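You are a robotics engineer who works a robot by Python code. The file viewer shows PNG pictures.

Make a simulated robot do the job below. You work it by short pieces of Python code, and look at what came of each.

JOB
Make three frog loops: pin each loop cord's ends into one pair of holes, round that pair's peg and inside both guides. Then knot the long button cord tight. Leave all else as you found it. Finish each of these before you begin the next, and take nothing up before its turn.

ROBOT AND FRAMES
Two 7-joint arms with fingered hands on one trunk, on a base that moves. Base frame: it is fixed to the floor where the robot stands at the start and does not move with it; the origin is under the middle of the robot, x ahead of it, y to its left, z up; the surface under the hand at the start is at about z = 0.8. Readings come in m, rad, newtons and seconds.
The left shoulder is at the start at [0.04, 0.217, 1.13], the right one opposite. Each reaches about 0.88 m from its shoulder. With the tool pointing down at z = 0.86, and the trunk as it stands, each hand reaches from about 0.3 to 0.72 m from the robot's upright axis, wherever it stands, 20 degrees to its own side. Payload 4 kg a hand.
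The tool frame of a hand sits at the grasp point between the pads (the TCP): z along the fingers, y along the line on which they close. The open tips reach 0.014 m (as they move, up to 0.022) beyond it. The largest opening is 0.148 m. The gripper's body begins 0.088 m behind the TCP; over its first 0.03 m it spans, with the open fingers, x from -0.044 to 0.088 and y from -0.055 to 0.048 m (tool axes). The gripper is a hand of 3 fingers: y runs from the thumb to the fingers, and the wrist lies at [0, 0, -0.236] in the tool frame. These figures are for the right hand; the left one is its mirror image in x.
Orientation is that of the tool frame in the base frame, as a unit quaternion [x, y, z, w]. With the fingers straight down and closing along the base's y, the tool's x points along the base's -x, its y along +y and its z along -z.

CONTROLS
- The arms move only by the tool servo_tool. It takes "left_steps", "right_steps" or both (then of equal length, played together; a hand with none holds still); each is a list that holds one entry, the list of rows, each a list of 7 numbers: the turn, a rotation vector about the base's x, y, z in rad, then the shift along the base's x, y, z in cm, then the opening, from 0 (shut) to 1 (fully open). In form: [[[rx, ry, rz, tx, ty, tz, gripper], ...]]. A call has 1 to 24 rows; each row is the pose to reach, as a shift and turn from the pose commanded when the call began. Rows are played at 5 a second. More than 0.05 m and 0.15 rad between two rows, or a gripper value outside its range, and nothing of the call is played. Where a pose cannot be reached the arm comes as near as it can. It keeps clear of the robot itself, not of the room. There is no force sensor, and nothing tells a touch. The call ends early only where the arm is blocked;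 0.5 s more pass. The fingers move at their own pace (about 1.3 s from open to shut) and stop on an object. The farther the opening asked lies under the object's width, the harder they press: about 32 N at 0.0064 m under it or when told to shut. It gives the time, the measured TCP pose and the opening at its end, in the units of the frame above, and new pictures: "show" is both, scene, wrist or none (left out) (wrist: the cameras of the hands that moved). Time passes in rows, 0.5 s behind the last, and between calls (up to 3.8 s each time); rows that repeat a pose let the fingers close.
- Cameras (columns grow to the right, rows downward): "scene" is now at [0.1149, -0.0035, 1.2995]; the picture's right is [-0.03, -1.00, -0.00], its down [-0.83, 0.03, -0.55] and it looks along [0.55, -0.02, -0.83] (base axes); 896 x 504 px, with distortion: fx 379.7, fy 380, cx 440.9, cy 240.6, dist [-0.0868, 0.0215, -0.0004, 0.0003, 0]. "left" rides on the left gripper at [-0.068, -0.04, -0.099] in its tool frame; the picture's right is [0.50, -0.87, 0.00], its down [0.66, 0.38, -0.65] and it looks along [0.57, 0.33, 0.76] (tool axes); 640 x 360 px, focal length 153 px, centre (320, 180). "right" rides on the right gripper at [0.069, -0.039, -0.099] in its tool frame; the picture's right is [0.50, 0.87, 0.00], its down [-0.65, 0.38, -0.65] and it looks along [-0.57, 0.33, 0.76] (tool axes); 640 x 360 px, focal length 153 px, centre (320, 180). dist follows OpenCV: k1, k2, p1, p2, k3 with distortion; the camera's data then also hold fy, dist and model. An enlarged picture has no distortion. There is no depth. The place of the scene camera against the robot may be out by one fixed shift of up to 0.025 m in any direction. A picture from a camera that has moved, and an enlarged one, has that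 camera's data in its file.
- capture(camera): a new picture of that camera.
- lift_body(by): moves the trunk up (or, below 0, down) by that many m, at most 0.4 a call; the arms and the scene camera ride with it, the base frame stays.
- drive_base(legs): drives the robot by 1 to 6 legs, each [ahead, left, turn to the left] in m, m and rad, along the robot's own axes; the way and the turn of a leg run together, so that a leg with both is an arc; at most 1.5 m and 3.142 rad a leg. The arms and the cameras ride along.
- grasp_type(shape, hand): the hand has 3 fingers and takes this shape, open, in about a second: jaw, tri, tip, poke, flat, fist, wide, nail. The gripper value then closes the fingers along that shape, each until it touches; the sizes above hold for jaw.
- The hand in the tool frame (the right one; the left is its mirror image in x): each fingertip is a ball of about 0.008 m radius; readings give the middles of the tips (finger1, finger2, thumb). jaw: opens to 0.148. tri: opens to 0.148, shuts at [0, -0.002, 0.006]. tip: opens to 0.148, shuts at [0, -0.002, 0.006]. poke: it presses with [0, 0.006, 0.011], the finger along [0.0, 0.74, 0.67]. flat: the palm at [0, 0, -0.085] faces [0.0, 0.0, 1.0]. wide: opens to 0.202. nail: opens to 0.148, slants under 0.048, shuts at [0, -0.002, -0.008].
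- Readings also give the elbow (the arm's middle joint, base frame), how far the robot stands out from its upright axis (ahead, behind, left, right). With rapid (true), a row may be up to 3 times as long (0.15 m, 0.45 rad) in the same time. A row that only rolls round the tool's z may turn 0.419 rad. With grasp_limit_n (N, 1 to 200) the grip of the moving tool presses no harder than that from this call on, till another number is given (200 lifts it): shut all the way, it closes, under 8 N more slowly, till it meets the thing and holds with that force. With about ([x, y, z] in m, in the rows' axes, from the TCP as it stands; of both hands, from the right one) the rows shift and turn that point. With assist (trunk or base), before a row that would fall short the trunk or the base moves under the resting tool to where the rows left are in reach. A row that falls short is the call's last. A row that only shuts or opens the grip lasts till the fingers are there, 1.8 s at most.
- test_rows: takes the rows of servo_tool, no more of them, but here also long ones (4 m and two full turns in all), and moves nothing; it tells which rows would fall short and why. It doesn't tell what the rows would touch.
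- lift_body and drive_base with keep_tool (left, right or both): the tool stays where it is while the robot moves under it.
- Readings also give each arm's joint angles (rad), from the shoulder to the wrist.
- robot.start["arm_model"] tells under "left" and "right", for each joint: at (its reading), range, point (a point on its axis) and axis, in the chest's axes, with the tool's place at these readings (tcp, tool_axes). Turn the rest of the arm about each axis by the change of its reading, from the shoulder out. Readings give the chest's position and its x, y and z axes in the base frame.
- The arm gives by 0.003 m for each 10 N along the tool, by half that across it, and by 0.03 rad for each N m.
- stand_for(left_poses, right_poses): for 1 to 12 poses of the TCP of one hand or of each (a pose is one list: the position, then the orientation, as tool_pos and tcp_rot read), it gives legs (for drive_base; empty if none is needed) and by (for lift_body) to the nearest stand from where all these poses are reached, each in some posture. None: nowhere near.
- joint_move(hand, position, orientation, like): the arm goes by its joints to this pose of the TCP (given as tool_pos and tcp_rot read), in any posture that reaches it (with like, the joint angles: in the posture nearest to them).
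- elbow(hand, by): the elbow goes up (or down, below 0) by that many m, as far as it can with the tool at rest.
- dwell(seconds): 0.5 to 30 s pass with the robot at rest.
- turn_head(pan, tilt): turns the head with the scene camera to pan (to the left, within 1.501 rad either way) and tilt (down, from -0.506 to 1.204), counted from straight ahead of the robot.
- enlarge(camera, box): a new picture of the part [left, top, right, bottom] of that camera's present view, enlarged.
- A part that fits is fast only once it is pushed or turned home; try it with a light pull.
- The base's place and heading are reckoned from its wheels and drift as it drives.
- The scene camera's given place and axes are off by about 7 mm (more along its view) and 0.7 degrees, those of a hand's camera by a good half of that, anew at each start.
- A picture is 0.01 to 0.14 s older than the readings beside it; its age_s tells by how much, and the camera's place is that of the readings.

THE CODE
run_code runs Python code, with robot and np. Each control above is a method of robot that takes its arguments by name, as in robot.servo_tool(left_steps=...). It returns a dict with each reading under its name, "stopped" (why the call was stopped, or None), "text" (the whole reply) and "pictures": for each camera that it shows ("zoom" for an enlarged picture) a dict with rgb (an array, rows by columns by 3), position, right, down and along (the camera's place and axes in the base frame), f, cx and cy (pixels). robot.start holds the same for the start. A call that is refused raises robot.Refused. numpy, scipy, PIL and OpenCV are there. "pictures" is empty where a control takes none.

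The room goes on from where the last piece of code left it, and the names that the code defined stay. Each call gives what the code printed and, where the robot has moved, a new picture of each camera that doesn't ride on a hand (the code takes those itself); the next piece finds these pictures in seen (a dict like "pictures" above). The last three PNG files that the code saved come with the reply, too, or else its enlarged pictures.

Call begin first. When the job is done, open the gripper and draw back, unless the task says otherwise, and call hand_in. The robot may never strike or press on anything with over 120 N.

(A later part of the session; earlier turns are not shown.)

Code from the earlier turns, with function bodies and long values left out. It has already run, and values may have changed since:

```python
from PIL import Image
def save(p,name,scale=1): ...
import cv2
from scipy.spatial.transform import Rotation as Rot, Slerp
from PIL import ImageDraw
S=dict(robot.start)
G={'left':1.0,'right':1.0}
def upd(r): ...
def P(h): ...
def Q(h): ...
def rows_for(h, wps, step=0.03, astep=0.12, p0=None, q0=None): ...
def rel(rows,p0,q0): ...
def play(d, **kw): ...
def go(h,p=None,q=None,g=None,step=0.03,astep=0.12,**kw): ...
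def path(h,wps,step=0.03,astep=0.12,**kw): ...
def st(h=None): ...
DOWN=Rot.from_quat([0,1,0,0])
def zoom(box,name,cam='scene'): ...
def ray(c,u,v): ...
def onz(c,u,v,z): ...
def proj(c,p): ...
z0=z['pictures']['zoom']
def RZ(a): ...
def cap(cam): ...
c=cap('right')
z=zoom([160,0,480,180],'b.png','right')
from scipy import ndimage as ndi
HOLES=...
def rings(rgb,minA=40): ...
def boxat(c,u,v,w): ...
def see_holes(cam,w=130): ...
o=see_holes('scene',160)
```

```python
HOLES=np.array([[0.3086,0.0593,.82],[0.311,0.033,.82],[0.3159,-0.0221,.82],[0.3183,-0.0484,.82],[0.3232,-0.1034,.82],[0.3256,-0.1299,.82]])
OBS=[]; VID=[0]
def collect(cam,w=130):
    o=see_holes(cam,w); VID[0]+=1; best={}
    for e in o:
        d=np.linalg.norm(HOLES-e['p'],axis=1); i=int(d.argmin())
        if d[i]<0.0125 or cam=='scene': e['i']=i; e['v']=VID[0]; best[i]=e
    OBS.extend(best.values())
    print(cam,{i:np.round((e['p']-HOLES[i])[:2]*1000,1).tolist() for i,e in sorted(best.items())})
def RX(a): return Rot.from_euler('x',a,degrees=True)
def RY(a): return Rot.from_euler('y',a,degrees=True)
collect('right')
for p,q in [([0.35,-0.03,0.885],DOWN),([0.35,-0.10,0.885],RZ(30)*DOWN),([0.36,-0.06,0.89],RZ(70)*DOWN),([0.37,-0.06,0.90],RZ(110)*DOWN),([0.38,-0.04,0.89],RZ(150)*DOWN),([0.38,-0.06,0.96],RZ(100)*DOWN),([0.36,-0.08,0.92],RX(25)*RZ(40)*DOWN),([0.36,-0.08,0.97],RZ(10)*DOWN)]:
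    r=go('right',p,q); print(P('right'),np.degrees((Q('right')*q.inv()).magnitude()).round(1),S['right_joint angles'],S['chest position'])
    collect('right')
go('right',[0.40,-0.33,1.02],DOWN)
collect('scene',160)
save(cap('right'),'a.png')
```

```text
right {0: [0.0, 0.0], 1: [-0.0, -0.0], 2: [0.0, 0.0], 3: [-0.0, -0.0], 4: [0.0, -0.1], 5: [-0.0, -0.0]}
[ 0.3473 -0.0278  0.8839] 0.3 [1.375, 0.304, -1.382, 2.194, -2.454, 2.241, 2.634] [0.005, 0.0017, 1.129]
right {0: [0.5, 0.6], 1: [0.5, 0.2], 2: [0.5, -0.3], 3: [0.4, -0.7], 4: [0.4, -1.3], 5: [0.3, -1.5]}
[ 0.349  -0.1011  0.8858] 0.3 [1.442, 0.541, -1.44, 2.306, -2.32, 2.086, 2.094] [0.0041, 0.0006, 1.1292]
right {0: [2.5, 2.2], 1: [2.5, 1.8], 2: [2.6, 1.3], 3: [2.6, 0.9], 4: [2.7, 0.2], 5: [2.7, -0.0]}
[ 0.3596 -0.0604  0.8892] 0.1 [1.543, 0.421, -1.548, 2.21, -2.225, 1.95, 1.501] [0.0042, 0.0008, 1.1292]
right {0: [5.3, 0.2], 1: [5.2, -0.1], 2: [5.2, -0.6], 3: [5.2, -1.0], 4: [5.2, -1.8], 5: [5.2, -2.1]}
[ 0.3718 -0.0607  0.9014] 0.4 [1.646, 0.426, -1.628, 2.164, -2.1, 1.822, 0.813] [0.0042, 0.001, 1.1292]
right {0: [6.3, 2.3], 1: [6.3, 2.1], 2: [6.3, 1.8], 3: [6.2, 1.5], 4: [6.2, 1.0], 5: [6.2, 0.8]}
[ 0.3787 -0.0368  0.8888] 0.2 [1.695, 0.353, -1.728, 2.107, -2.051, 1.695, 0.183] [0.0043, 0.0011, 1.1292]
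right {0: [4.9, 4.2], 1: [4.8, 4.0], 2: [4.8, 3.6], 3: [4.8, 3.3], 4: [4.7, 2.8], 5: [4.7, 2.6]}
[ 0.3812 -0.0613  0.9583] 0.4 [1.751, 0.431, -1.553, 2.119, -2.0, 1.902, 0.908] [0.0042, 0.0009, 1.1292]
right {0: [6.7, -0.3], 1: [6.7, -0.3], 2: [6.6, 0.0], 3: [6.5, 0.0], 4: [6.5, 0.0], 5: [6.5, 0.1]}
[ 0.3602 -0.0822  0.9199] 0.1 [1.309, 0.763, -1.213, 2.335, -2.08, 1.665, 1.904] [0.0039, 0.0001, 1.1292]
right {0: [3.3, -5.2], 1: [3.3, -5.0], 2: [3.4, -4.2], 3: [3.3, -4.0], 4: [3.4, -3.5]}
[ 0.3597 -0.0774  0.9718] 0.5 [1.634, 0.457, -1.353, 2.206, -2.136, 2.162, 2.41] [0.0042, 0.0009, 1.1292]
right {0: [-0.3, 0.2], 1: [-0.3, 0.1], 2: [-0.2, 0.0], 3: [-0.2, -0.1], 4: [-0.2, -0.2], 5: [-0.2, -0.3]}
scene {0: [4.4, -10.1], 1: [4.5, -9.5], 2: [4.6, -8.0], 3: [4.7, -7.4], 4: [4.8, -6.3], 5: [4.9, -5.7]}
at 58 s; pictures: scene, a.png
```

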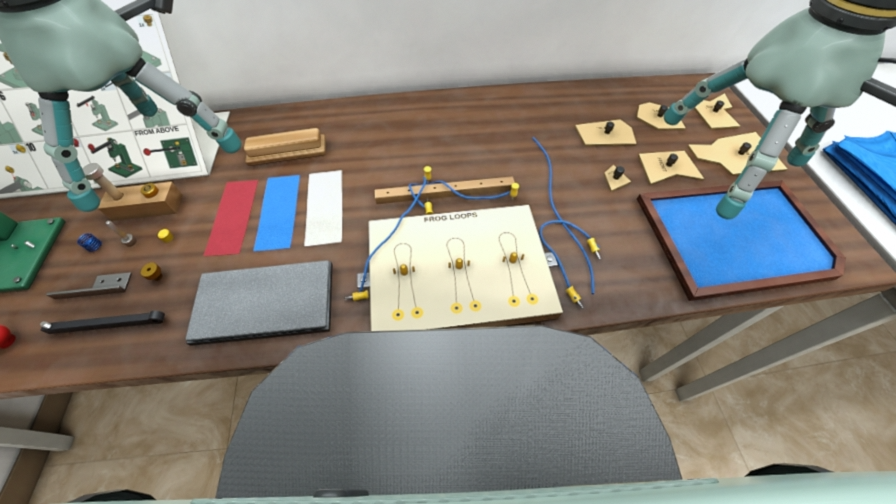

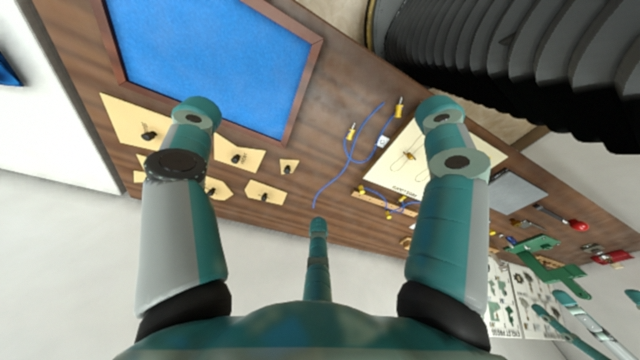

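```python
go('left',[0.40,0.12,0.98],DOWN)
for p,q in [([0.38,0.0,0.93],DOWN),([0.36,-0.02,0.885],DOWN),([0.36,0.0,0.89],RZ(45)*DOWN),([0.36,-0.01,0.89],RZ(90)*DOWN),([0.37,0.0,0.96],RZ(100)*DOWN),([0.36,0.0,0.89],RZ(135)*DOWN),([0.35,0.02,0.89],RZ(180)*DOWN),([0.36,0.0,0.92],RX(-25)*RZ(140)*DOWN),([0.36,0.0,0.92],RY(20)*RZ(90)*DOWN)]:
    r=go('left',p,q); print(P('left'),np.degrees((Q('left')*q.inv()).magnitude()).round(1),S['left_joint angles'],S['chest position'])
    collect('left')
go('left',[0.40,0.25,1.02],RZ(120)*DOWN)
collect('scene',160)
from scipy.optimize import least_squares
def fitcal():
    cams=['left','right','scene']; vids=sorted({e['v'] for e in OBS}); vi={v:i for i,v in enumerate(vids)}
    def res(x):
        H=np.c_[x[:12].reshape(6,2),np.full(6,x[12])]; C=x[13:31].reshape(3,6); V=x[31:].reshape(-1,6); out=[]
        for e in OBS:
            c=C[cams.index(e['cam'])]; v=V[vi[e['v']]]
            R=Rot.from_rotvec(v[3:]).as_matrix()@e['R']@Rot.from_rotvec(c[3:]).as_matrix(); pos=e['pos']+e['R']@c[:3]+v[:3]
            d=R.T@(H[e['i']]-pos); out+=[(d[0]/d[2]-e['x'])*e['f']/0.7,(d[1]/d[2]-e['y'])*e['f']/0.7]
        out+=list((C[:2]/np.array([.004]*3+[.007]*3)).ravel())+list(C[2]/np.array([.015]*3+[.012]*3))
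        out+=list((V/np.array([.0005]*3+[.002]*3)).ravel())
        return np.array(out)
    x0=np.r_[HOLES[:,:2].ravel(),.82,np.zeros(18),np.zeros(6*len(vids))]
    s=least_squares(res,x0,x_scale=1e-3); x=s.x
    cov=np.linalg.inv(s.jac.T@s.jac); sd=np.sqrt(np.diag(cov))
    print('cost',s.cost,len(s.fun),'px',s.fun[:2*len(OBS)].std())
    print(x[:12].reshape(6,2),x[12],sd[:2],sd[12]); print(x[13:31].reshape(3,6)); print(sd[13:31].reshape(3,6)); print((x[31:].reshape(-1,6)*1000).round(1))
    return x
x=fitcal()
```

```text
[0.3806 0.0035 0.9292] 0.4 [1.635, 0.269, -1.51, 2.023, -2.129, 1.963, -0.454] [0.004, -0.0014, 1.1262]
left {0: [3.3, 0.3], 1: [3.0, 1.1], 2: [2.5, 2.6], 3: [2.2, 3.2]}
[ 0.3614 -0.0227  0.8845] 0.2 [1.546, 0.183, -1.559, 2.03, -2.22, 1.939, -0.354] [0.0036, -0.0017, 1.1254]
left {0: [4.2, -1.7], 1: [3.9, -0.5], 2: [3.2, 2.1], 3: [2.8, 3.1], 4: [2.2, 5.0]}
[ 0.359  -0.0019  0.8898] 0.3 [1.443, 0.234, -1.449, 2.087, -2.365, 2.121, 0.325] [0.0044, -0.0012, 1.132]
left {0: [3.6, -3.2], 1: [3.2, -2.1], 2: [2.5, 0.0], 3: [2.2, 0.8], 4: [1.6, 2.3], 5: [1.2, 2.9]}
[ 0.3608 -0.0096  0.8888] 0.2 [1.389, 0.202, -1.368, 2.072, -2.473, 2.262, 1.028] [0.0033, -0.0014, 1.1257]
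left {0: [5.3, -3.3], 1: [5.0, -2.4], 2: [4.5, -0.3], 3: [4.2, 0.5], 4: [3.8, 2.1], 5: [3.5, 2.8]}
[ 0.3687 -0.0017  0.9604] 0.4 [1.517, 0.208, -1.258, 2.033, -2.375, 2.37, 1.11] [0.0033, -0.0012, 1.1257]
left {0: [4.4, -3.2], 1: [4.1, -2.4], 2: [3.7, -0.5], 3: [3.5, 0.2], 4: [3.1, 1.6], 5: [2.9, 2.4]}
[0.3618 0.0025 0.89  ] 0.4 [1.379, 0.237, -1.358, 2.094, -2.478, 2.272, 1.798] [0.005, -0.0018, 1.1281]
left {0: [7.3, -2.4], 1: [7.1, -1.5], 2: [6.8, 0.8], 3: [6.6, 1.8], 4: [6.3, 4.0], 5: [6.0, 5.1]}
[0.3485 0.0205 0.8915] 0.4 [1.323, 0.267, -1.302, 2.171, -2.567, 2.389, 2.52] [0.0041, -0.0021, 1.1299]
left {0: [7.7, -0.8], 1: [7.5, 0.0], 2: [7.1, 2.3], 3: [6.9, 3.3], 4: [6.5, 5.8]}
[0.3608 0.0004 0.9195] 0.3 [1.178, 0.454, -1.075, 2.269, -2.353, 1.948, 1.932] [0.004, -0.0018, 1.1299]
left {1: [7.2, -3.7], 2: [7.2, -2.1], 3: [7.1, -1.5], 4: [7.1, 0.1], 5: [7.0, 0.9]}
[ 0.3592 -0.001   0.92  ] 0.2 [1.499, 0.244, -1.435, 1.803, -1.979, 2.101, 0.883] [0.0043, -0.0022, 1.1299]
left {0: [5.5, -3.0], 1: [5.3, -2.1], 2: [4.7, -0.3], 3: [4.5, 0.5], 4: [4.0, 1.9], 5: [3.7, 2.6]}
scene {0: [4.4, -10.2], 1: [4.4, -9.6], 2: [4.6, -8.1], 3: [4.6, -7.6], 4: [4.8, -6.4], 5: [4.9, -5.7]}
cost 23.82082350574509 366 px 0.17795863437571693
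[[ 0.3132  0.0594]
 [ 0.3154  0.0336]
 [ 0.3201 -0.0203]
 [ 0.3224 -0.0461]
 [ 0.3271 -0.0999]
 [ 0.3293 -0.1259]] 0.8200689475456948 [0.0004 0.0004] 0.0009261737004512248
[[ 0.0004 -0.0009 -0.0043  0.001  -0.006  -0.0063]
 [ 0.0016  0.001   0.0076 -0.0006 -0.0032  0.0002]
 [-0.0081 -0.0002 -0.002  -0.0004 -0.0025  0.007 ]]
[[0.0005 0.0008 0.0009 0.0022 0.0028 0.0028]
 [0.0005 0.0008 0.0009 0.0021 0.0026 0.0028]
 [0.0037 0.0057 0.0024 0.011  0.007  0.0036]]
[[ 0.3 -0.2  0.7  0.8 -1.6 -0.4]
 [ 0.4 -0.2 -0.1 -0.9 -0.9  1. ]
 [-0.1 -0.3 -0.1 -0.5  0.4 -0.1]
 [-0.5  0.7 -0.6  0.2  0.8  0.5]
 [-0.1 -0.2 -0.2 -0.9 -0.1  0.2]
 [ 0.9 -0.1  0.2 -0.5 -1.8  0.1]
 [ 0.  -0.2  0.2 -0.2  0.3 -0. ]
 [-0.3  0.3  0.1  0.8  0.7 -0.3]
 [ 0.4 -0.1 -0.3 -1.3 -1.3 -0.7]
 [-0.  -0.  -0.   0.   0.1 -0.1]
 [-0.5 -0.  -0.4 -0.7  1.   0.5]
 [-0.1 -0.   0.5  0.8  1.3  0.3]
 [ 0.2  0.5  0.2  1.3 -0.3 -0.6]
 [-0.1 -0.  -0.1  0.4  0.1  0.1]
 [ 0.6 -0.2 -0.2 -0.4 -2.7  1. ]
 [-0.3 -0.1  0.1 -0.5  0.8 -0.5]
 [-0.1  0.  -0.  -0.1  0.3 -0.5]
 [-0.3  0.6 -0.3  1.4  0.6 -1.4]
 [-0.5 -0.3  0.1  0.1  1.6  0.9]
 [ 0.   0.   0.   0.1 -0.  -0. ]]
at 79 s; pictures: scene, 154_zoom.png, 155_zoom.png, 156_zoom.png
```

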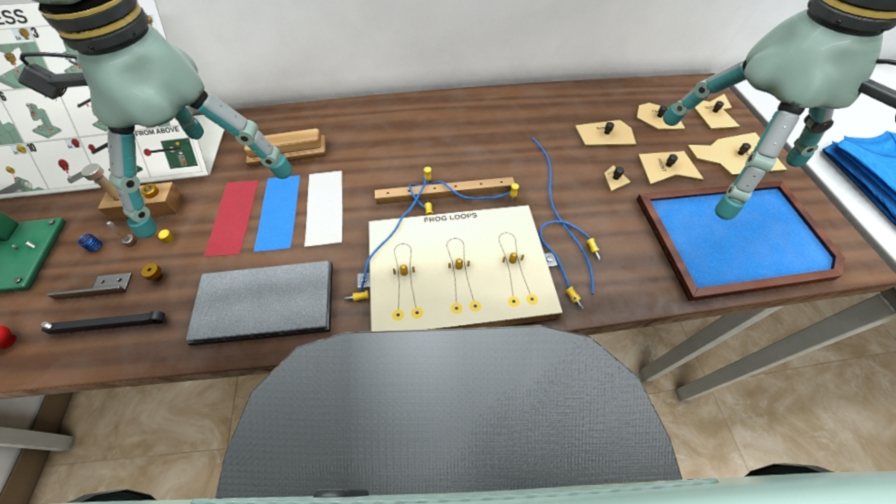

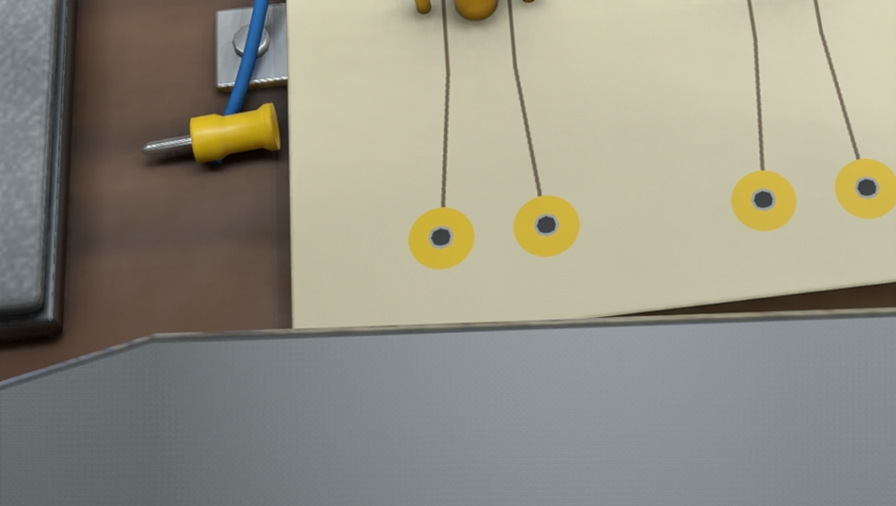

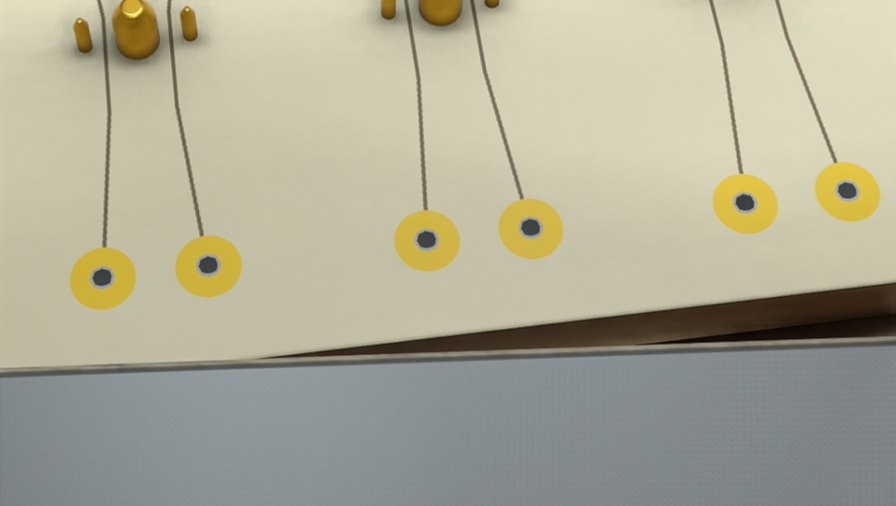

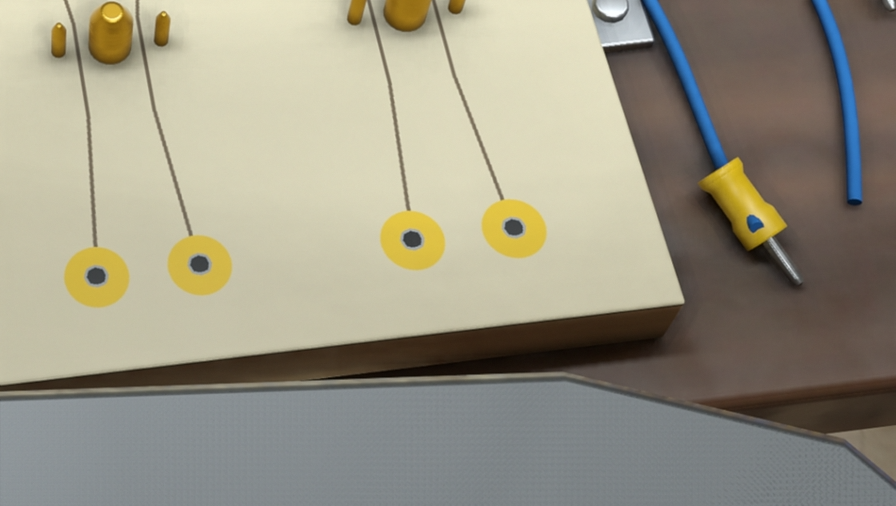

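```python
HOLES=np.c_[x[:12].reshape(6,2),np.full(6,x[12])]
CAL={k:x[13:31].reshape(3,6)[i].copy() for i,k in enumerate(['left','right','scene'])}
def fix(c,cam):
    c=dict(c); R=np.array([c['right'],c['down'],c['along']]).T
    U,_,Vt=np.linalg.svd(R); R=U@Vt
    c['position']=np.array(c['position'])+R@CAL[cam][:3]; R=R@Rot.from_rotvec(CAL[cam][3:]).as_matrix()
    c['right'],c['down'],c['along']=R.T; c['cam']=cam; c['cx']=c['cx']-.5; c['cy']=c['cy']-.5
    return c
def cap(cam): return fix(robot.capture(camera=cam)['pictures'][cam],cam)
def zoom(box,name=None,cam='scene'):
    z=fix(robot.enlarge(camera=cam,box=list(map(int,box)))['pictures']['zoom'],cam)
    if name: save(z,name)
    return z
def look(cam,p,size=0.08,name=None,N=720,up=None,c=None,M=None):
    # virtual pinhole view centred on p, 'size' m wide at p, upright
    c=c or cap(cam); p=np.array(p,float); M=M or N
    a=p-c['position']; dist=np.linalg.norm(a); a/=dist
    if up is None: up=np.array([0,0,1.]) if abs(a[2])<0.93 else np.array([1.,0,0])
    rt=np.cross(a,up); rt/=np.linalg.norm(rt); dn=np.cross(a,rt); f=N*dist/size
    cs=np.array([proj(c,p+rt*sx*size/2+dn*sy*size/2*M/N) for sx in(-1,1) for sy in(-1,1)])
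    H,W=c['rgb'].shape[:2]; lo=np.clip(cs.min(0)-2,0,[W-8,H-8]); hi=np.clip(cs.max(0)+2,lo+8,[W,H])
    z=zoom([lo[0],lo[1],hi[0],hi[1]],None,cam)
    Rv=np.array([rt,dn,a]).T; Rz=np.array([z['right'],z['down'],z['along']]).T
    Kv=np.array([[f,0,N/2],[0,f,M/2],[0,0,1]]); Kz=np.array([[z['f'],0,z['cx']],[0,z['f'],z['cy']],[0,0,1]])
    Hm=Kz@Rz.T@Rv@np.linalg.inv(Kv)
    im=cv2.warpPerspective(z['rgb'],Hm,(N,M),flags=cv2.INTER_CUBIC|cv2.WARP_INVERSE_MAP)
    v=dict(rgb=im,position=z['position'],right=rt,down=dn,along=a,f=f,cx=N/2,cy=M/2,cam=cam)
    if name: save(v,name)
    return v
def tri(*obs):
    A=np.zeros((3,3));b=np.zeros(3);rs=[]
    for c,u,v in obs:
        o,d=ray(c,u,v); M=np.eye(3)-np.outer(d,d); A+=M;b+=M@o; rs.append((o,d))
    p=np.linalg.solve(A,b)
    return p,[round(float(np.linalg.norm(np.cross(p-o,d)))*1000,1) for o,d in rs]
def side(vs,name):
    Hh=max(v['rgb'].shape[0] for v in vs)
    Image.fromarray(np.hstack([np.pad(v['rgb'],((0,Hh-v['rgb'].shape[0]),(0,0),(0,0))) for v in vs])).save(name)
sA=look('scene',[0.53,-0.05,0.81],0.24,'sA.png',N=1000,M=600)
go('right',[0.48,-0.12,0.93],DOWN)
go('right',[0.50,-0.05,0.885],DOWN)
rA=look('right',[0.54,0.012,0.815],0.11,'rA.png')
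rB=look('right',[0.54,-0.11,0.815],0.09,'rB.png')
```

```text
at 83 s; pictures: scene, sA.png, rA.png, rB.png
```

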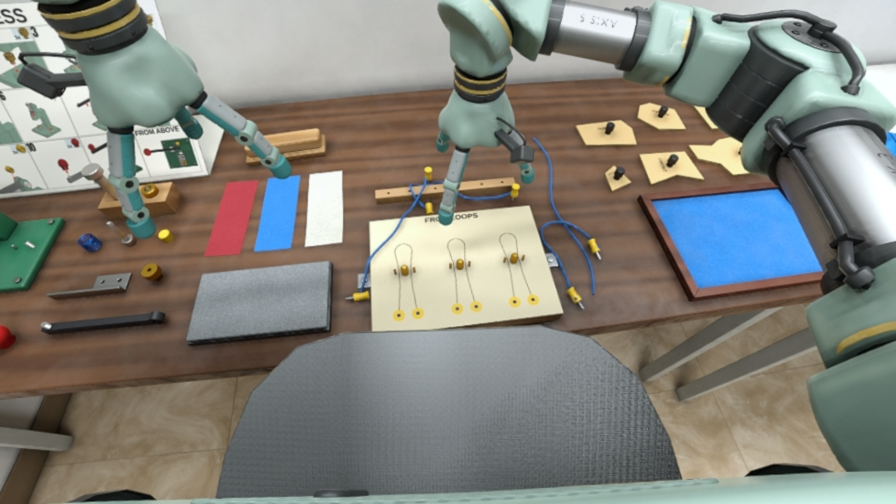

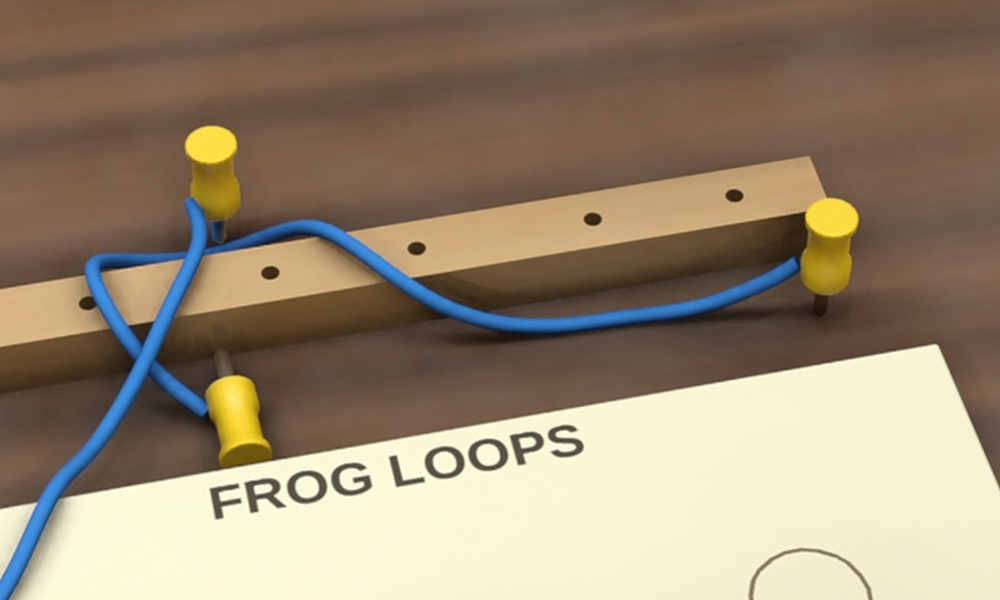

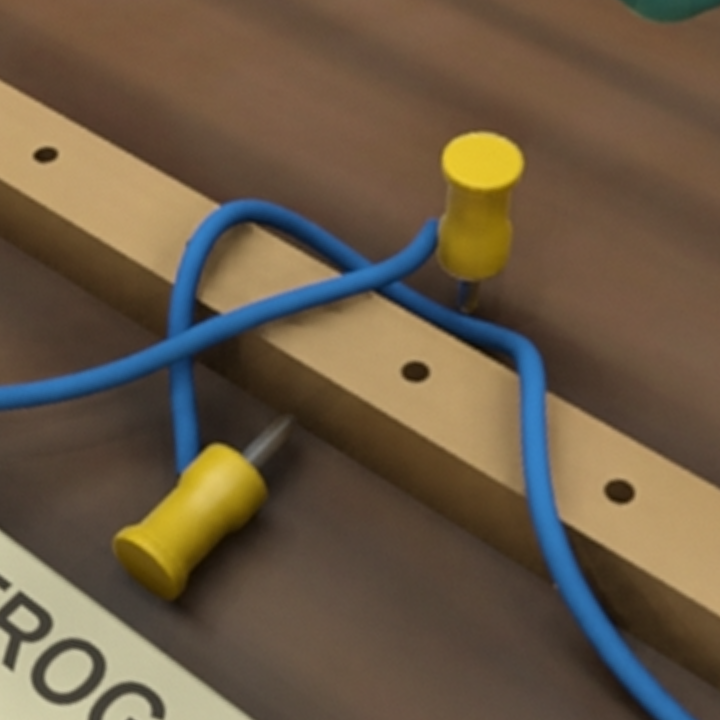

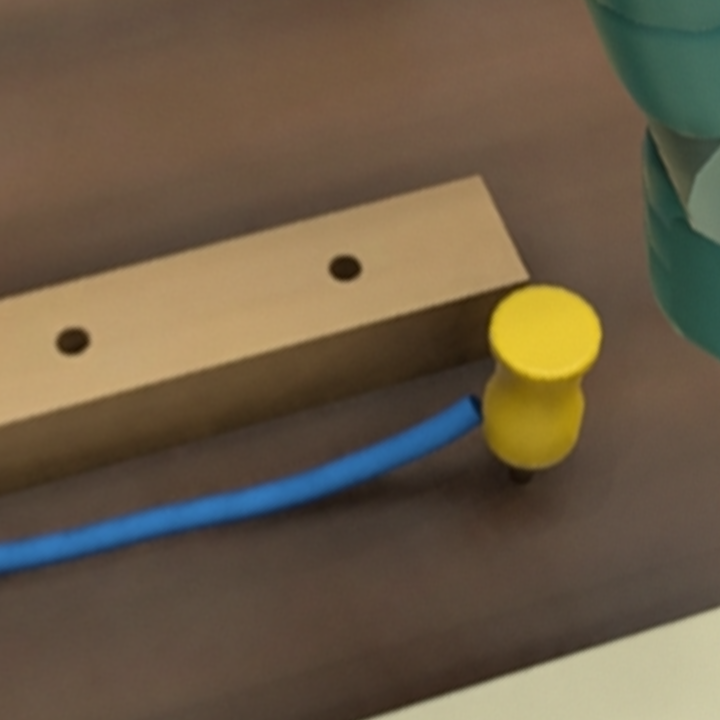

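```python
print('pb top',tri((sA,211,144),(rA,483,160)))
print('pb tip',tri((sA,220,243),(rA,468,311)))
print('pb cord',tri((sA,190,201),(rA,434,222)))
print('pd top',tri((sA,831,217),(rB,545,331)))
print('pd tip',tri((sA,820,314),(rB,520,482)))
print('pd cord',tri((sA,797,264),(rB,478,407)))
print('pc tip',tri((sA,221,347),(rA,291,416)))
print('pc top',tri((sA,246,457),(rA,146,565)))
print('pc cord',tri((sA,205,412),(rA,188,470)))
print('rack h3',tri((sA,270,272),(rA,415,371)))
print('rack h4',tri((sA,417,248),(rA,619,491)))
print('rack h5',tri((sA,592,219),(rB,72,341)))
print('rack h6',tri((sA,734,195),(rB,345,268)))
print('rack c',tri((sA,809,156),(rB,481,176)))
go('right',[0.60,-0.05,0.90],RZ(90)*DOWN)
go('right',[0.58,-0.05,0.885],RZ(130)*DOWN)
rC=look('right',[0.55,0.012,0.815],0.11,'rC.png')
rD=look('right',[0.53,-0.11,0.815],0.09,'rD.png')
```

```text
pb top (array([0.5706, 0.0151, 0.8325]), [1.0, 1.0])
pb tip (array([0.5713, 0.016 , 0.7962]), [1.3, 1.3])
pb cord (array([0.5677, 0.0219, 0.8164]), [1.2, 1.2])
pd top (array([ 0.5321, -0.1303,  0.8259]), [0.3, 0.3])
pd tip (array([ 0.5301, -0.1299,  0.7923]), [0.0, 0.0])
pd cord (array([ 0.5346, -0.1241,  0.8069]), [0.3, 0.3])
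pc tip (array([0.5301, 0.0178, 0.8041]), [0.8, 0.8])
pc top (array([0.4967, 0.0143, 0.8033]), [0.7, 0.7])
pc cord (array([0.5127, 0.023 , 0.8019]), [1.0, 1.0])
rack h3 (array([0.5437, 0.0043, 0.8141]), [0.9, 0.9])
rack h4 (array([ 0.5472, -0.0315,  0.8135]), [0.9, 0.9])
rack h5 (array([ 0.5538, -0.0755,  0.81  ]), [0.7, 0.7])
rack h6 (array([ 0.5619, -0.1133,  0.8039]), [0.2, 0.2])
rack c (array([ 0.5767, -0.1366,  0.7996]), [0.4, 0.4])
at 89 s; pictures: scene, rC.png, rD.png
```

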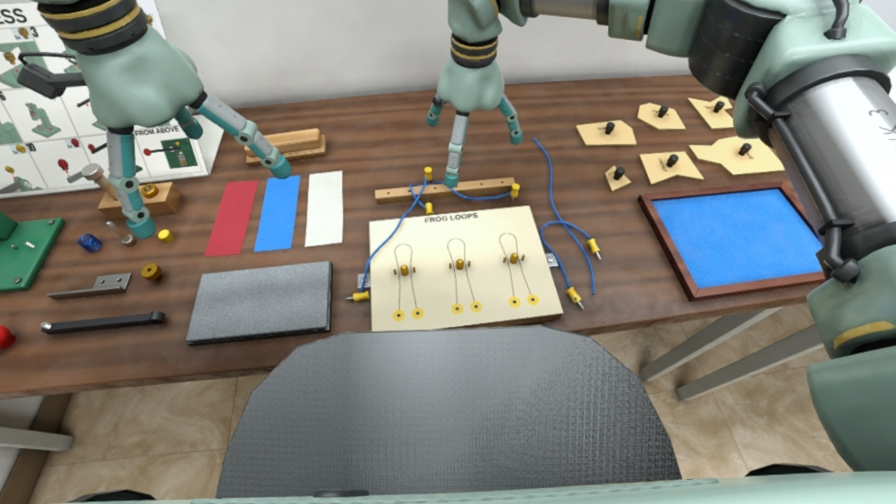

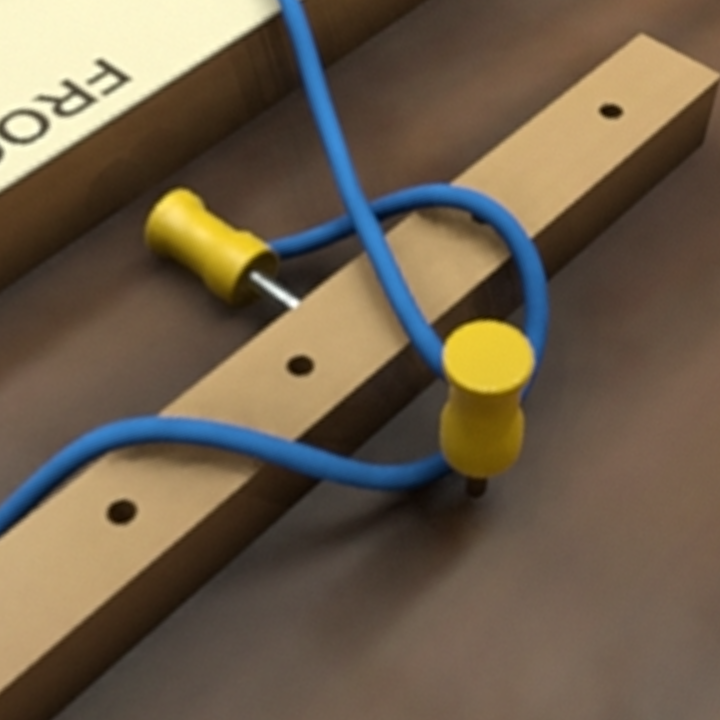

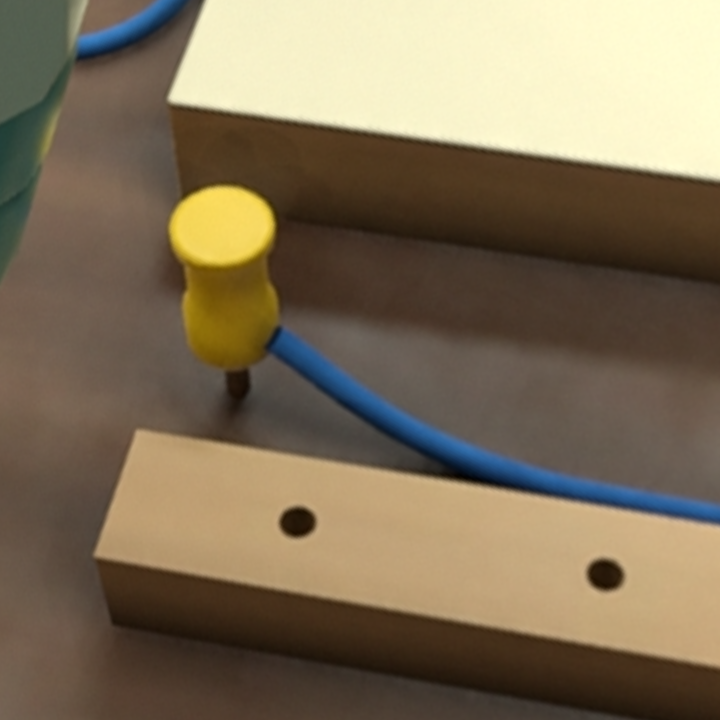

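```python
T={'pb top':[(sA,211,144),(rA,483,160),(rC,488,356)],
'pb tip':[(sA,220,243),(rA,468,311),(rC,476,494)],
'pd top':[(sA,831,217),(rB,545,331),(rD,222,226)],
'pd tip':[(sA,820,314),(rB,520,482),(rD,238,395)],
'pd cord':[(sA,797,264),(rB,478,407),(rD,274,339)],
'r1':[(rA,45,154),(rC,611,111)],
'r3':[(sA,270,272),(rA,415,371),(rC,300,365)],
'r4':[(sA,417,248),(rA,619,491),(rC,121,511)],
'r5':[(sA,592,219),(rB,72,341),(rD,605,574)],
'r6':[(sA,734,195),(rB,345,268),(rD,297,521)],
'rc':[(sA,809,156),(rB,481,176),(rD,95,556)],
'bc':[(sA,936,345),(rD,168,103)]}
for k,v in T.items():
    w=[o for o in v if o[0]['cam']!='scene']
    print(k,tri(*w) if len(w)>1 else '',tri(*v))
# scene-camera refinement
def unfixR(c):
    return np.array([c['right'],c['down'],c['along']]).T
sc=cap('scene'); Rs=unfixR(sc)
pts=[(tri(*[o for o in v if o[0]['cam']!='scene'])[0],v[0]) for k,v in T.items() if v[0][0]['cam']=='scene' and len(v)>2]
def res(c):
    out=[]
    for p,(cv,u,v) in pts:
        o,d=ray(cv,u,v); dR=Rot.from_rotvec(Rs@c[3:]); o=o+Rs@c[:3]; d=dR.apply(d)
        out+=list(np.cross(p-o,d)/0.0006)
    for e in OBS:
        if e['cam']=='scene':
            R=e['R']@Rot.from_rotvec(CAL['scene'][3:]).as_matrix(); o=e['pos']+e['R']@CAL['scene'][:3]+Rs@c[:3]
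            d=R@np.array([e['x'],e['y'],1]); d/=np.linalg.norm(d); d=Rot.from_rotvec(Rs@c[3:]).apply(d)
            out+=list(np.cross(HOLES[e['i']]-o,d)/0.0005)
    out+=list((c+CAL['scene'])/np.array([.015]*3+[.012]*3))
    return np.array(out)
s=least_squares(res,np.zeros(6),x_scale=1e-3); print(s.x,s.fun.std(),res(np.zeros(6)).std())
CAL['scene']=CAL['scene']+s.x; print(CAL)
```

```text
pb top (array([0.5718, 0.0157, 0.8327]), [0.1, 0.1]) (array([0.5713, 0.0156, 0.8319]), [1.3, 0.9, 0.6])
pb tip (array([0.5719, 0.0164, 0.7976]), [0.3, 0.3]) (array([0.5713, 0.0164, 0.7964]), [1.6, 1.1, 0.9])
pd top (array([ 0.528 , -0.1282,  0.8325]), [0.5, 0.5]) (array([ 0.5276, -0.1283,  0.8319]), [0.6, 0.9, 0.5])
pd tip (array([ 0.5275, -0.1284,  0.7973]), [0.3, 0.3]) (array([ 0.5272, -0.1286,  0.7966]), [0.6, 0.7, 0.4])
pd cord (array([ 0.5298, -0.1219,  0.8151]), [0.6, 0.6]) (array([ 0.5294, -0.1221,  0.8142]), [0.8, 1.1, 0.5])
r1 (array([0.5374, 0.0846, 0.8144]), [0.1, 0.1]) (array([0.5374, 0.0846, 0.8144]), [0.1, 0.1])
r3 (array([0.5444, 0.0047, 0.8146]), [0.1, 0.1]) (array([0.5439, 0.0046, 0.8139]), [1.1, 0.7, 0.5])
r4 (array([ 0.5474, -0.0312,  0.8147]), [0.2, 0.2]) (array([ 0.547 , -0.0313,  0.8139]), [1.1, 0.8, 0.5])
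r5 (array([ 0.5513, -0.075 ,  0.8147]), [0.3, 0.3]) (array([ 0.5509, -0.0751,  0.8138]), [0.9, 0.9, 0.4])
r6 (array([ 0.5544, -0.111 ,  0.8147]), [0.4, 0.4]) (array([ 0.554 , -0.1112,  0.8138]), [0.8, 0.9, 0.4])
rc (array([ 0.5651, -0.1322,  0.8145]), [0.6, 0.6]) (array([ 0.5648, -0.1324,  0.8136]), [0.8, 1.1, 0.5])
bc  (array([ 0.4964, -0.1478,  0.8178]), [0.2, 0.2])
[ 0.0032  0.0053 -0.0016  0.0105 -0.006   0.0015] 0.22307690236845049 1.13311473554115
{'left': array([ 0.0004, -0.0009, -0.0043,  0.001 , -0.006 , -0.0063]), 'right': array([ 0.0016,  0.001 ,  0.0076, -0.0006, -0.0032,  0.0002]), 'scene': array([-0.0049,  0.0051, -0.0036,  0.0101, -0.0086,  0.0085])}
at 89 s; pictures: none, as the robot has not moved
```

```python
go('right',[0.50,-0.10,0.92],RZ(90)*DOWN)
go('right',[0.40,-0.12,0.885],RZ(90)*DOWN)
pA=look('right',[0.392,-0.118,0.826],0.06,None,N=600)
go('right',[0.40,-0.12,0.885],RZ(-10)*DOWN)
pB=look('right',[0.392,-0.118,0.826],0.06,None,N=600)
side([pA,pB],'a.png')
hB=look('right',HOLES[4:].mean(0),0.05,'b.png',N=700,M=400)
go('right',[0.36,-0.20,0.88],RZ(0)*DOWN)
eA=look('right',[0.345,-0.195,0.804],0.06,None,N=600)
fA=look('right',[0.425,-0.245,0.804],0.06,None,N=600)
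side([eA,fA],'c.png')
```

```text
at 97 s; pictures: scene, a.png, b.png, c.png
```

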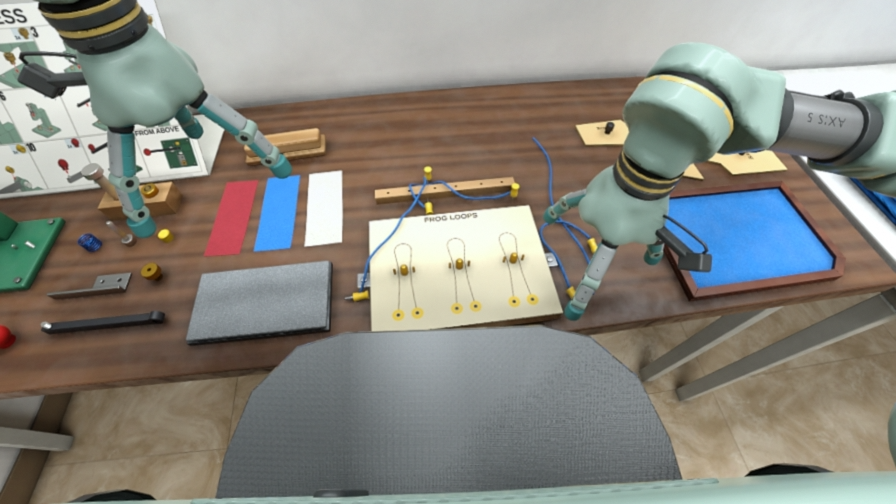

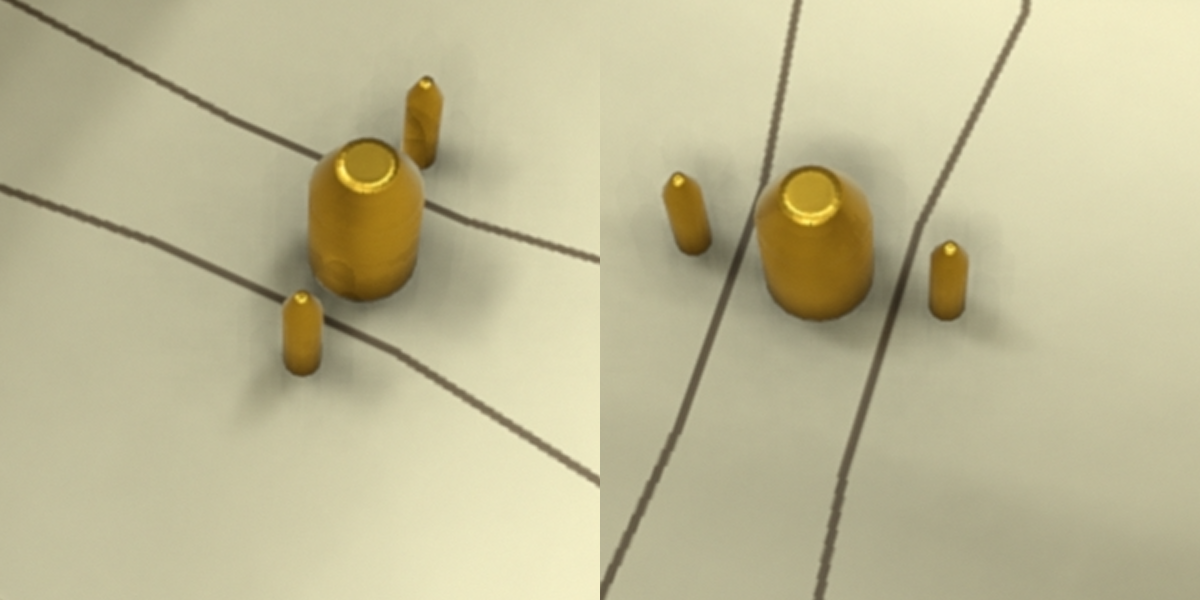

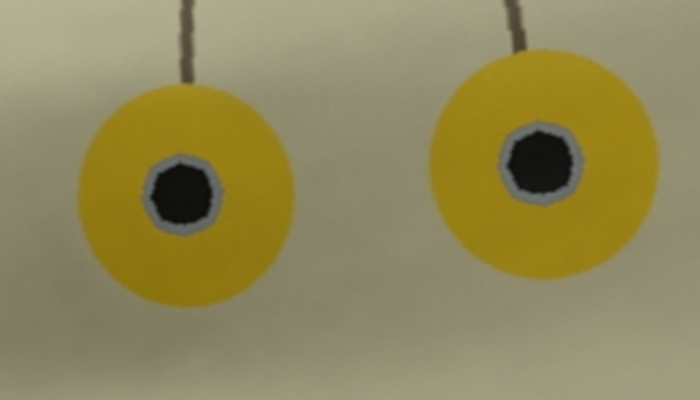

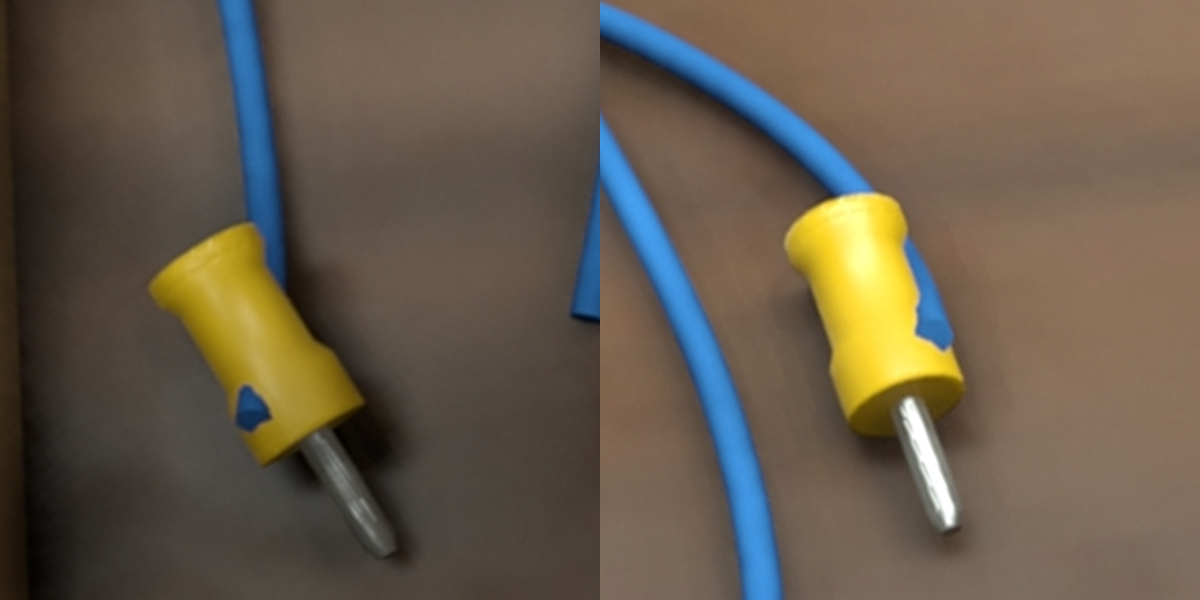

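```python
print('peg top',tri((pA,367,165),(pB,211,194)))
print('gL top',tri((pA,426,80),(pB,78,178)))
print('gR top',tri((pA,301,295),(pB,350,246)))
print('peg base',onz(pA,363,255,.82),onz(pB,219,270,.82))
print('gR base',onz(pA,303,361,.82),onz(pB,347,306,.82))
print('gL base',onz(pB,94,239,.82))
go('right',[0.40,-0.33,1.0],DOWN)
def ortho(c,x0,x1,y0,y1,z,ppm=2500,name=None,grid=0.02):
    # top view: up = +x, left = +y
    N=int((y1-y0)*ppm);M=int((x1-x0)*ppm)
    src=np.float32([proj(c,[x1,y1,z]),proj(c,[x1,y0,z]),proj(c,[x0,y0,z]),proj(c,[x0,y1,z])])
    Hm=cv2.getPerspectiveTransform(src,np.float32([[0,0],[N,0],[N,M],[0,M]]))
    im=Image.fromarray(cv2.warpPerspective(c['rgb'],Hm,(N,M),flags=cv2.INTER_CUBIC)); d=ImageDraw.Draw(im,'RGBA')
    if grid:
        for xx in np.arange(np.ceil(x0/grid)*grid,x1,grid):
            v=(x1-xx)*ppm; d.line([0,v,N,v],fill=(255,255,255,50)); d.text((2,v-11),'%.2f'%xx,fill=(255,60,60,255))
        for yy in np.arange(np.ceil(y0/grid)*grid,y1,grid):
            u=(y1-yy)*ppm; d.line([u,0,u,M],fill=(255,255,255,50)); d.text((u+2,2),'%.2f'%yy,fill=(255,60,60,255))
    if name: im.save(name)
    return np.array(im)
def top(x0,x1,y0,y1,z,name,ppm=2500,cam='scene',grid=0.02):
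    c=cap(cam); cs=np.array([proj(c,[a,b,z]) for a in(x0,x1) for b in(y0,y1)]); H,W=c['rgb'].shape[:2]
    lo=np.clip(cs.min(0)-2,0,[W-8,H-8]); hi=np.clip(cs.max(0)+2,lo+8,[W,H])
    zz=zoom([lo[0],lo[1],hi[0],hi[1]],None,cam)
    ortho(zz,x0,x1,y0,y1,z,ppm,name,grid); return zz
ZT=0.7978
_=top(0.28,0.72,-0.32,0.16,ZT+0.003,'a.png',ppm=2200)
_=top(0.29,0.51,-0.18,0.12,0.82,'b.png',ppm=3300)
```

```text
peg top (array([ 0.3935, -0.1085,  0.8399]), [0.0, 0.0])
gL top (array([ 0.3923, -0.095 ,  0.8363]), [0.1, 0.1])
gR top (array([ 0.3947, -0.1221,  0.8363]), [0.0, 0.0])
peg base [ 0.3931 -0.1073  0.82  ] [ 0.3947 -0.1079  0.82  ]
gR base [ 0.3943 -0.1211  0.82  ] [ 0.3955 -0.1219  0.82  ]
gL base [ 0.3933 -0.0942  0.82  ]
at 100 s; pictures: scene, a.png, b.png
```

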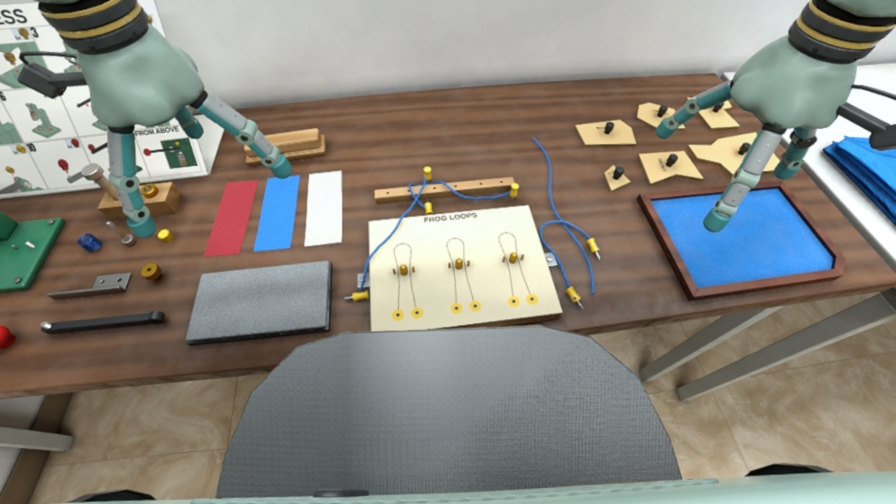

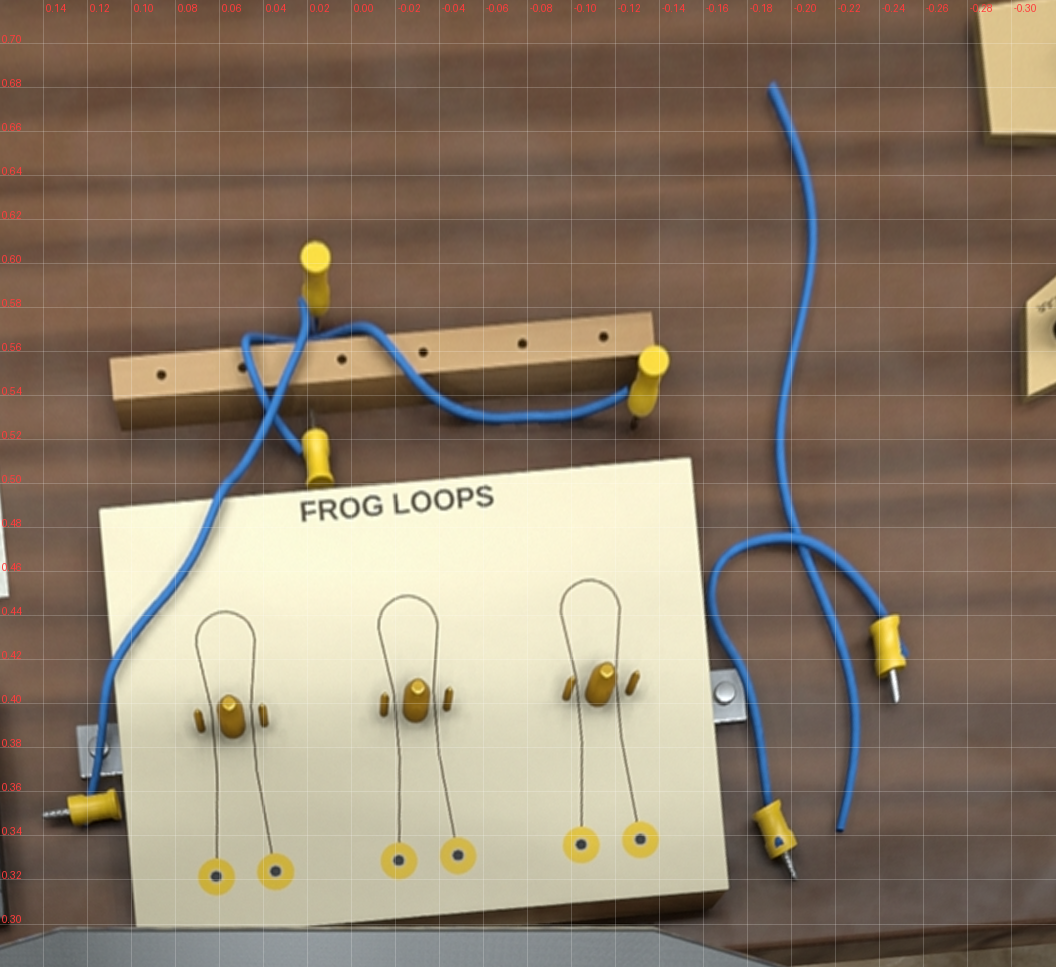

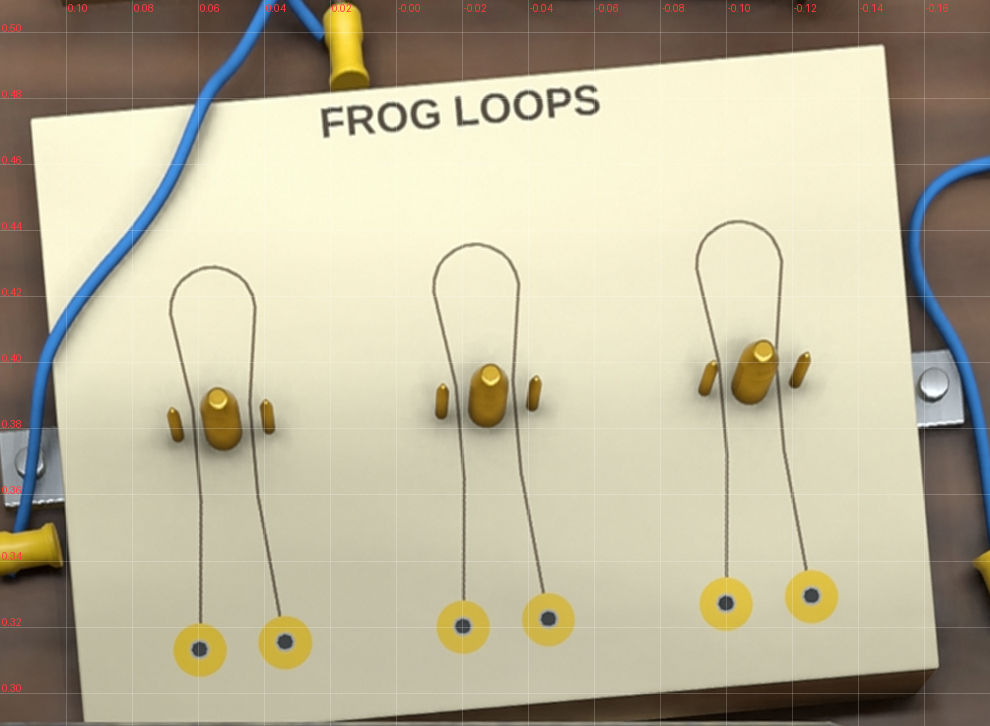

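```python
def frame(z,y=None,x=None):
    z=np.array(z,float); z/=np.linalg.norm(z)
    if y is not None:
        y=np.array(y,float); y=y-z*(y@z); y/=np.linalg.norm(y); x=np.cross(y,z)
    else:
        x=np.array(x,float); x=x-z*(x@z); x/=np.linalg.norm(x); y=np.cross(z,x)
    return Rot.from_matrix(np.array([x,y,z]).T)
pv=np.array([0.45,-0.08,1.0]); vd=pv-cap('scene')['position']; vd/=np.linalg.norm(vd)
q=frame(np.cross(vd,np.cross([0,1,-0.0],vd)),x=-vd)
print(q.as_matrix(), np.degrees((q*DOWN.inv()).magnitude()))
rows=rows_for('right',[(pv,q,1)])
print(robot.test_rows(right_steps=[rel(rows,P('right'),Q('right'))])['text'])
r=go('right',pv,q,1.0); st('right')
def handview(h='right',cam='scene',size=0.16,N=640):
    c=P(h)+Q(h).apply([0,0,-0.045])
    v=look(cam,c,size,None,N=N,up=-Q(h).apply([0,0,1]))
    im=Image.fromarray(v['rgb']); d=ImageDraw.Draw(im,'RGBA')
    for a in np.arange(-0.08,0.081,0.01):
        u=[tuple(proj(v,P(h)+Q(h).apply([0,a,zz]))) for zz in(-0.12,0.03)]; d.line(u,fill=(255,255,0,200 if abs(a)<1e-6 else 60))
    for zz in np.arange(-0.12,0.031,0.01):
        u=[tuple(proj(v,P(h)+Q(h).apply([0,a,zz]))) for a in(-0.08,0.08)]; d.line(u,fill=(255,255,0,200 if abs(zz)<1e-6 else 60))
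    for t in S[h+'_fingertips']:
        u,w=proj(v,P(h)+Q(h).apply(t)); d.ellipse([u-3,w-3,u+3,w+3],fill=(255,0,0,255))
    v['rgb']=np.array(im); return v
vs=[]
for g in [0.2,0.0]:
    go('right',g=g); go('right',g=g); vs.append(handview()); print(S['right_fingertips'])
side(vs,'a.png')
upd(robot.grasp_type(shape='nail',hand='right')); G['right']=1
vs=[]
for g in [0.2,0.0]:
    go('right',g=g); go('right',g=g); vs.append(handview()); print(S['right_fingertips'])
side(vs,'b.png')
```

```text
[[-0.7394  0.6599  0.1333]
 [ 0.1774 -0.      0.9841]
 [ 0.6495  0.7513 -0.1171]] 94.11516828448698
every row is in reach
right fingertips at the last pose, as now bent (base frame): [[0.427, -0.062, 1.077], [0.531, -0.088, 0.984], [0.398, -0.075, 0.938]]
right [ 0.4541 -0.0802  1.0003] [ 0.307   0.6831  0.6361 -0.186 ] w 0.148 j [0.719, 0.913, -0.733, 2.014, -1.171, 0.838, 2.656] el [0.2151, -0.494, 0.9662]
t 103.2
[[0.0208, 0.0122, 0.0063], [-0.0184, 0.0107, 0.006], [0.0, -0.0232, 0.006]]
[[0.005, 0.0032, 0.0047], [-0.0053, 0.0027, 0.006], [0.0, -0.0065, 0.0052]]
[[0.0204, 0.0106, -0.008], [-0.0203, 0.011, -0.0086], [0.0004, -0.0225, -0.0081]]
[[0.0047, 0.0031, -0.0078], [-0.0049, 0.0031, -0.0084], [-0.0001, -0.0059, -0.0085]]
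at 114 s; pictures: scene, a.png, b.png
```

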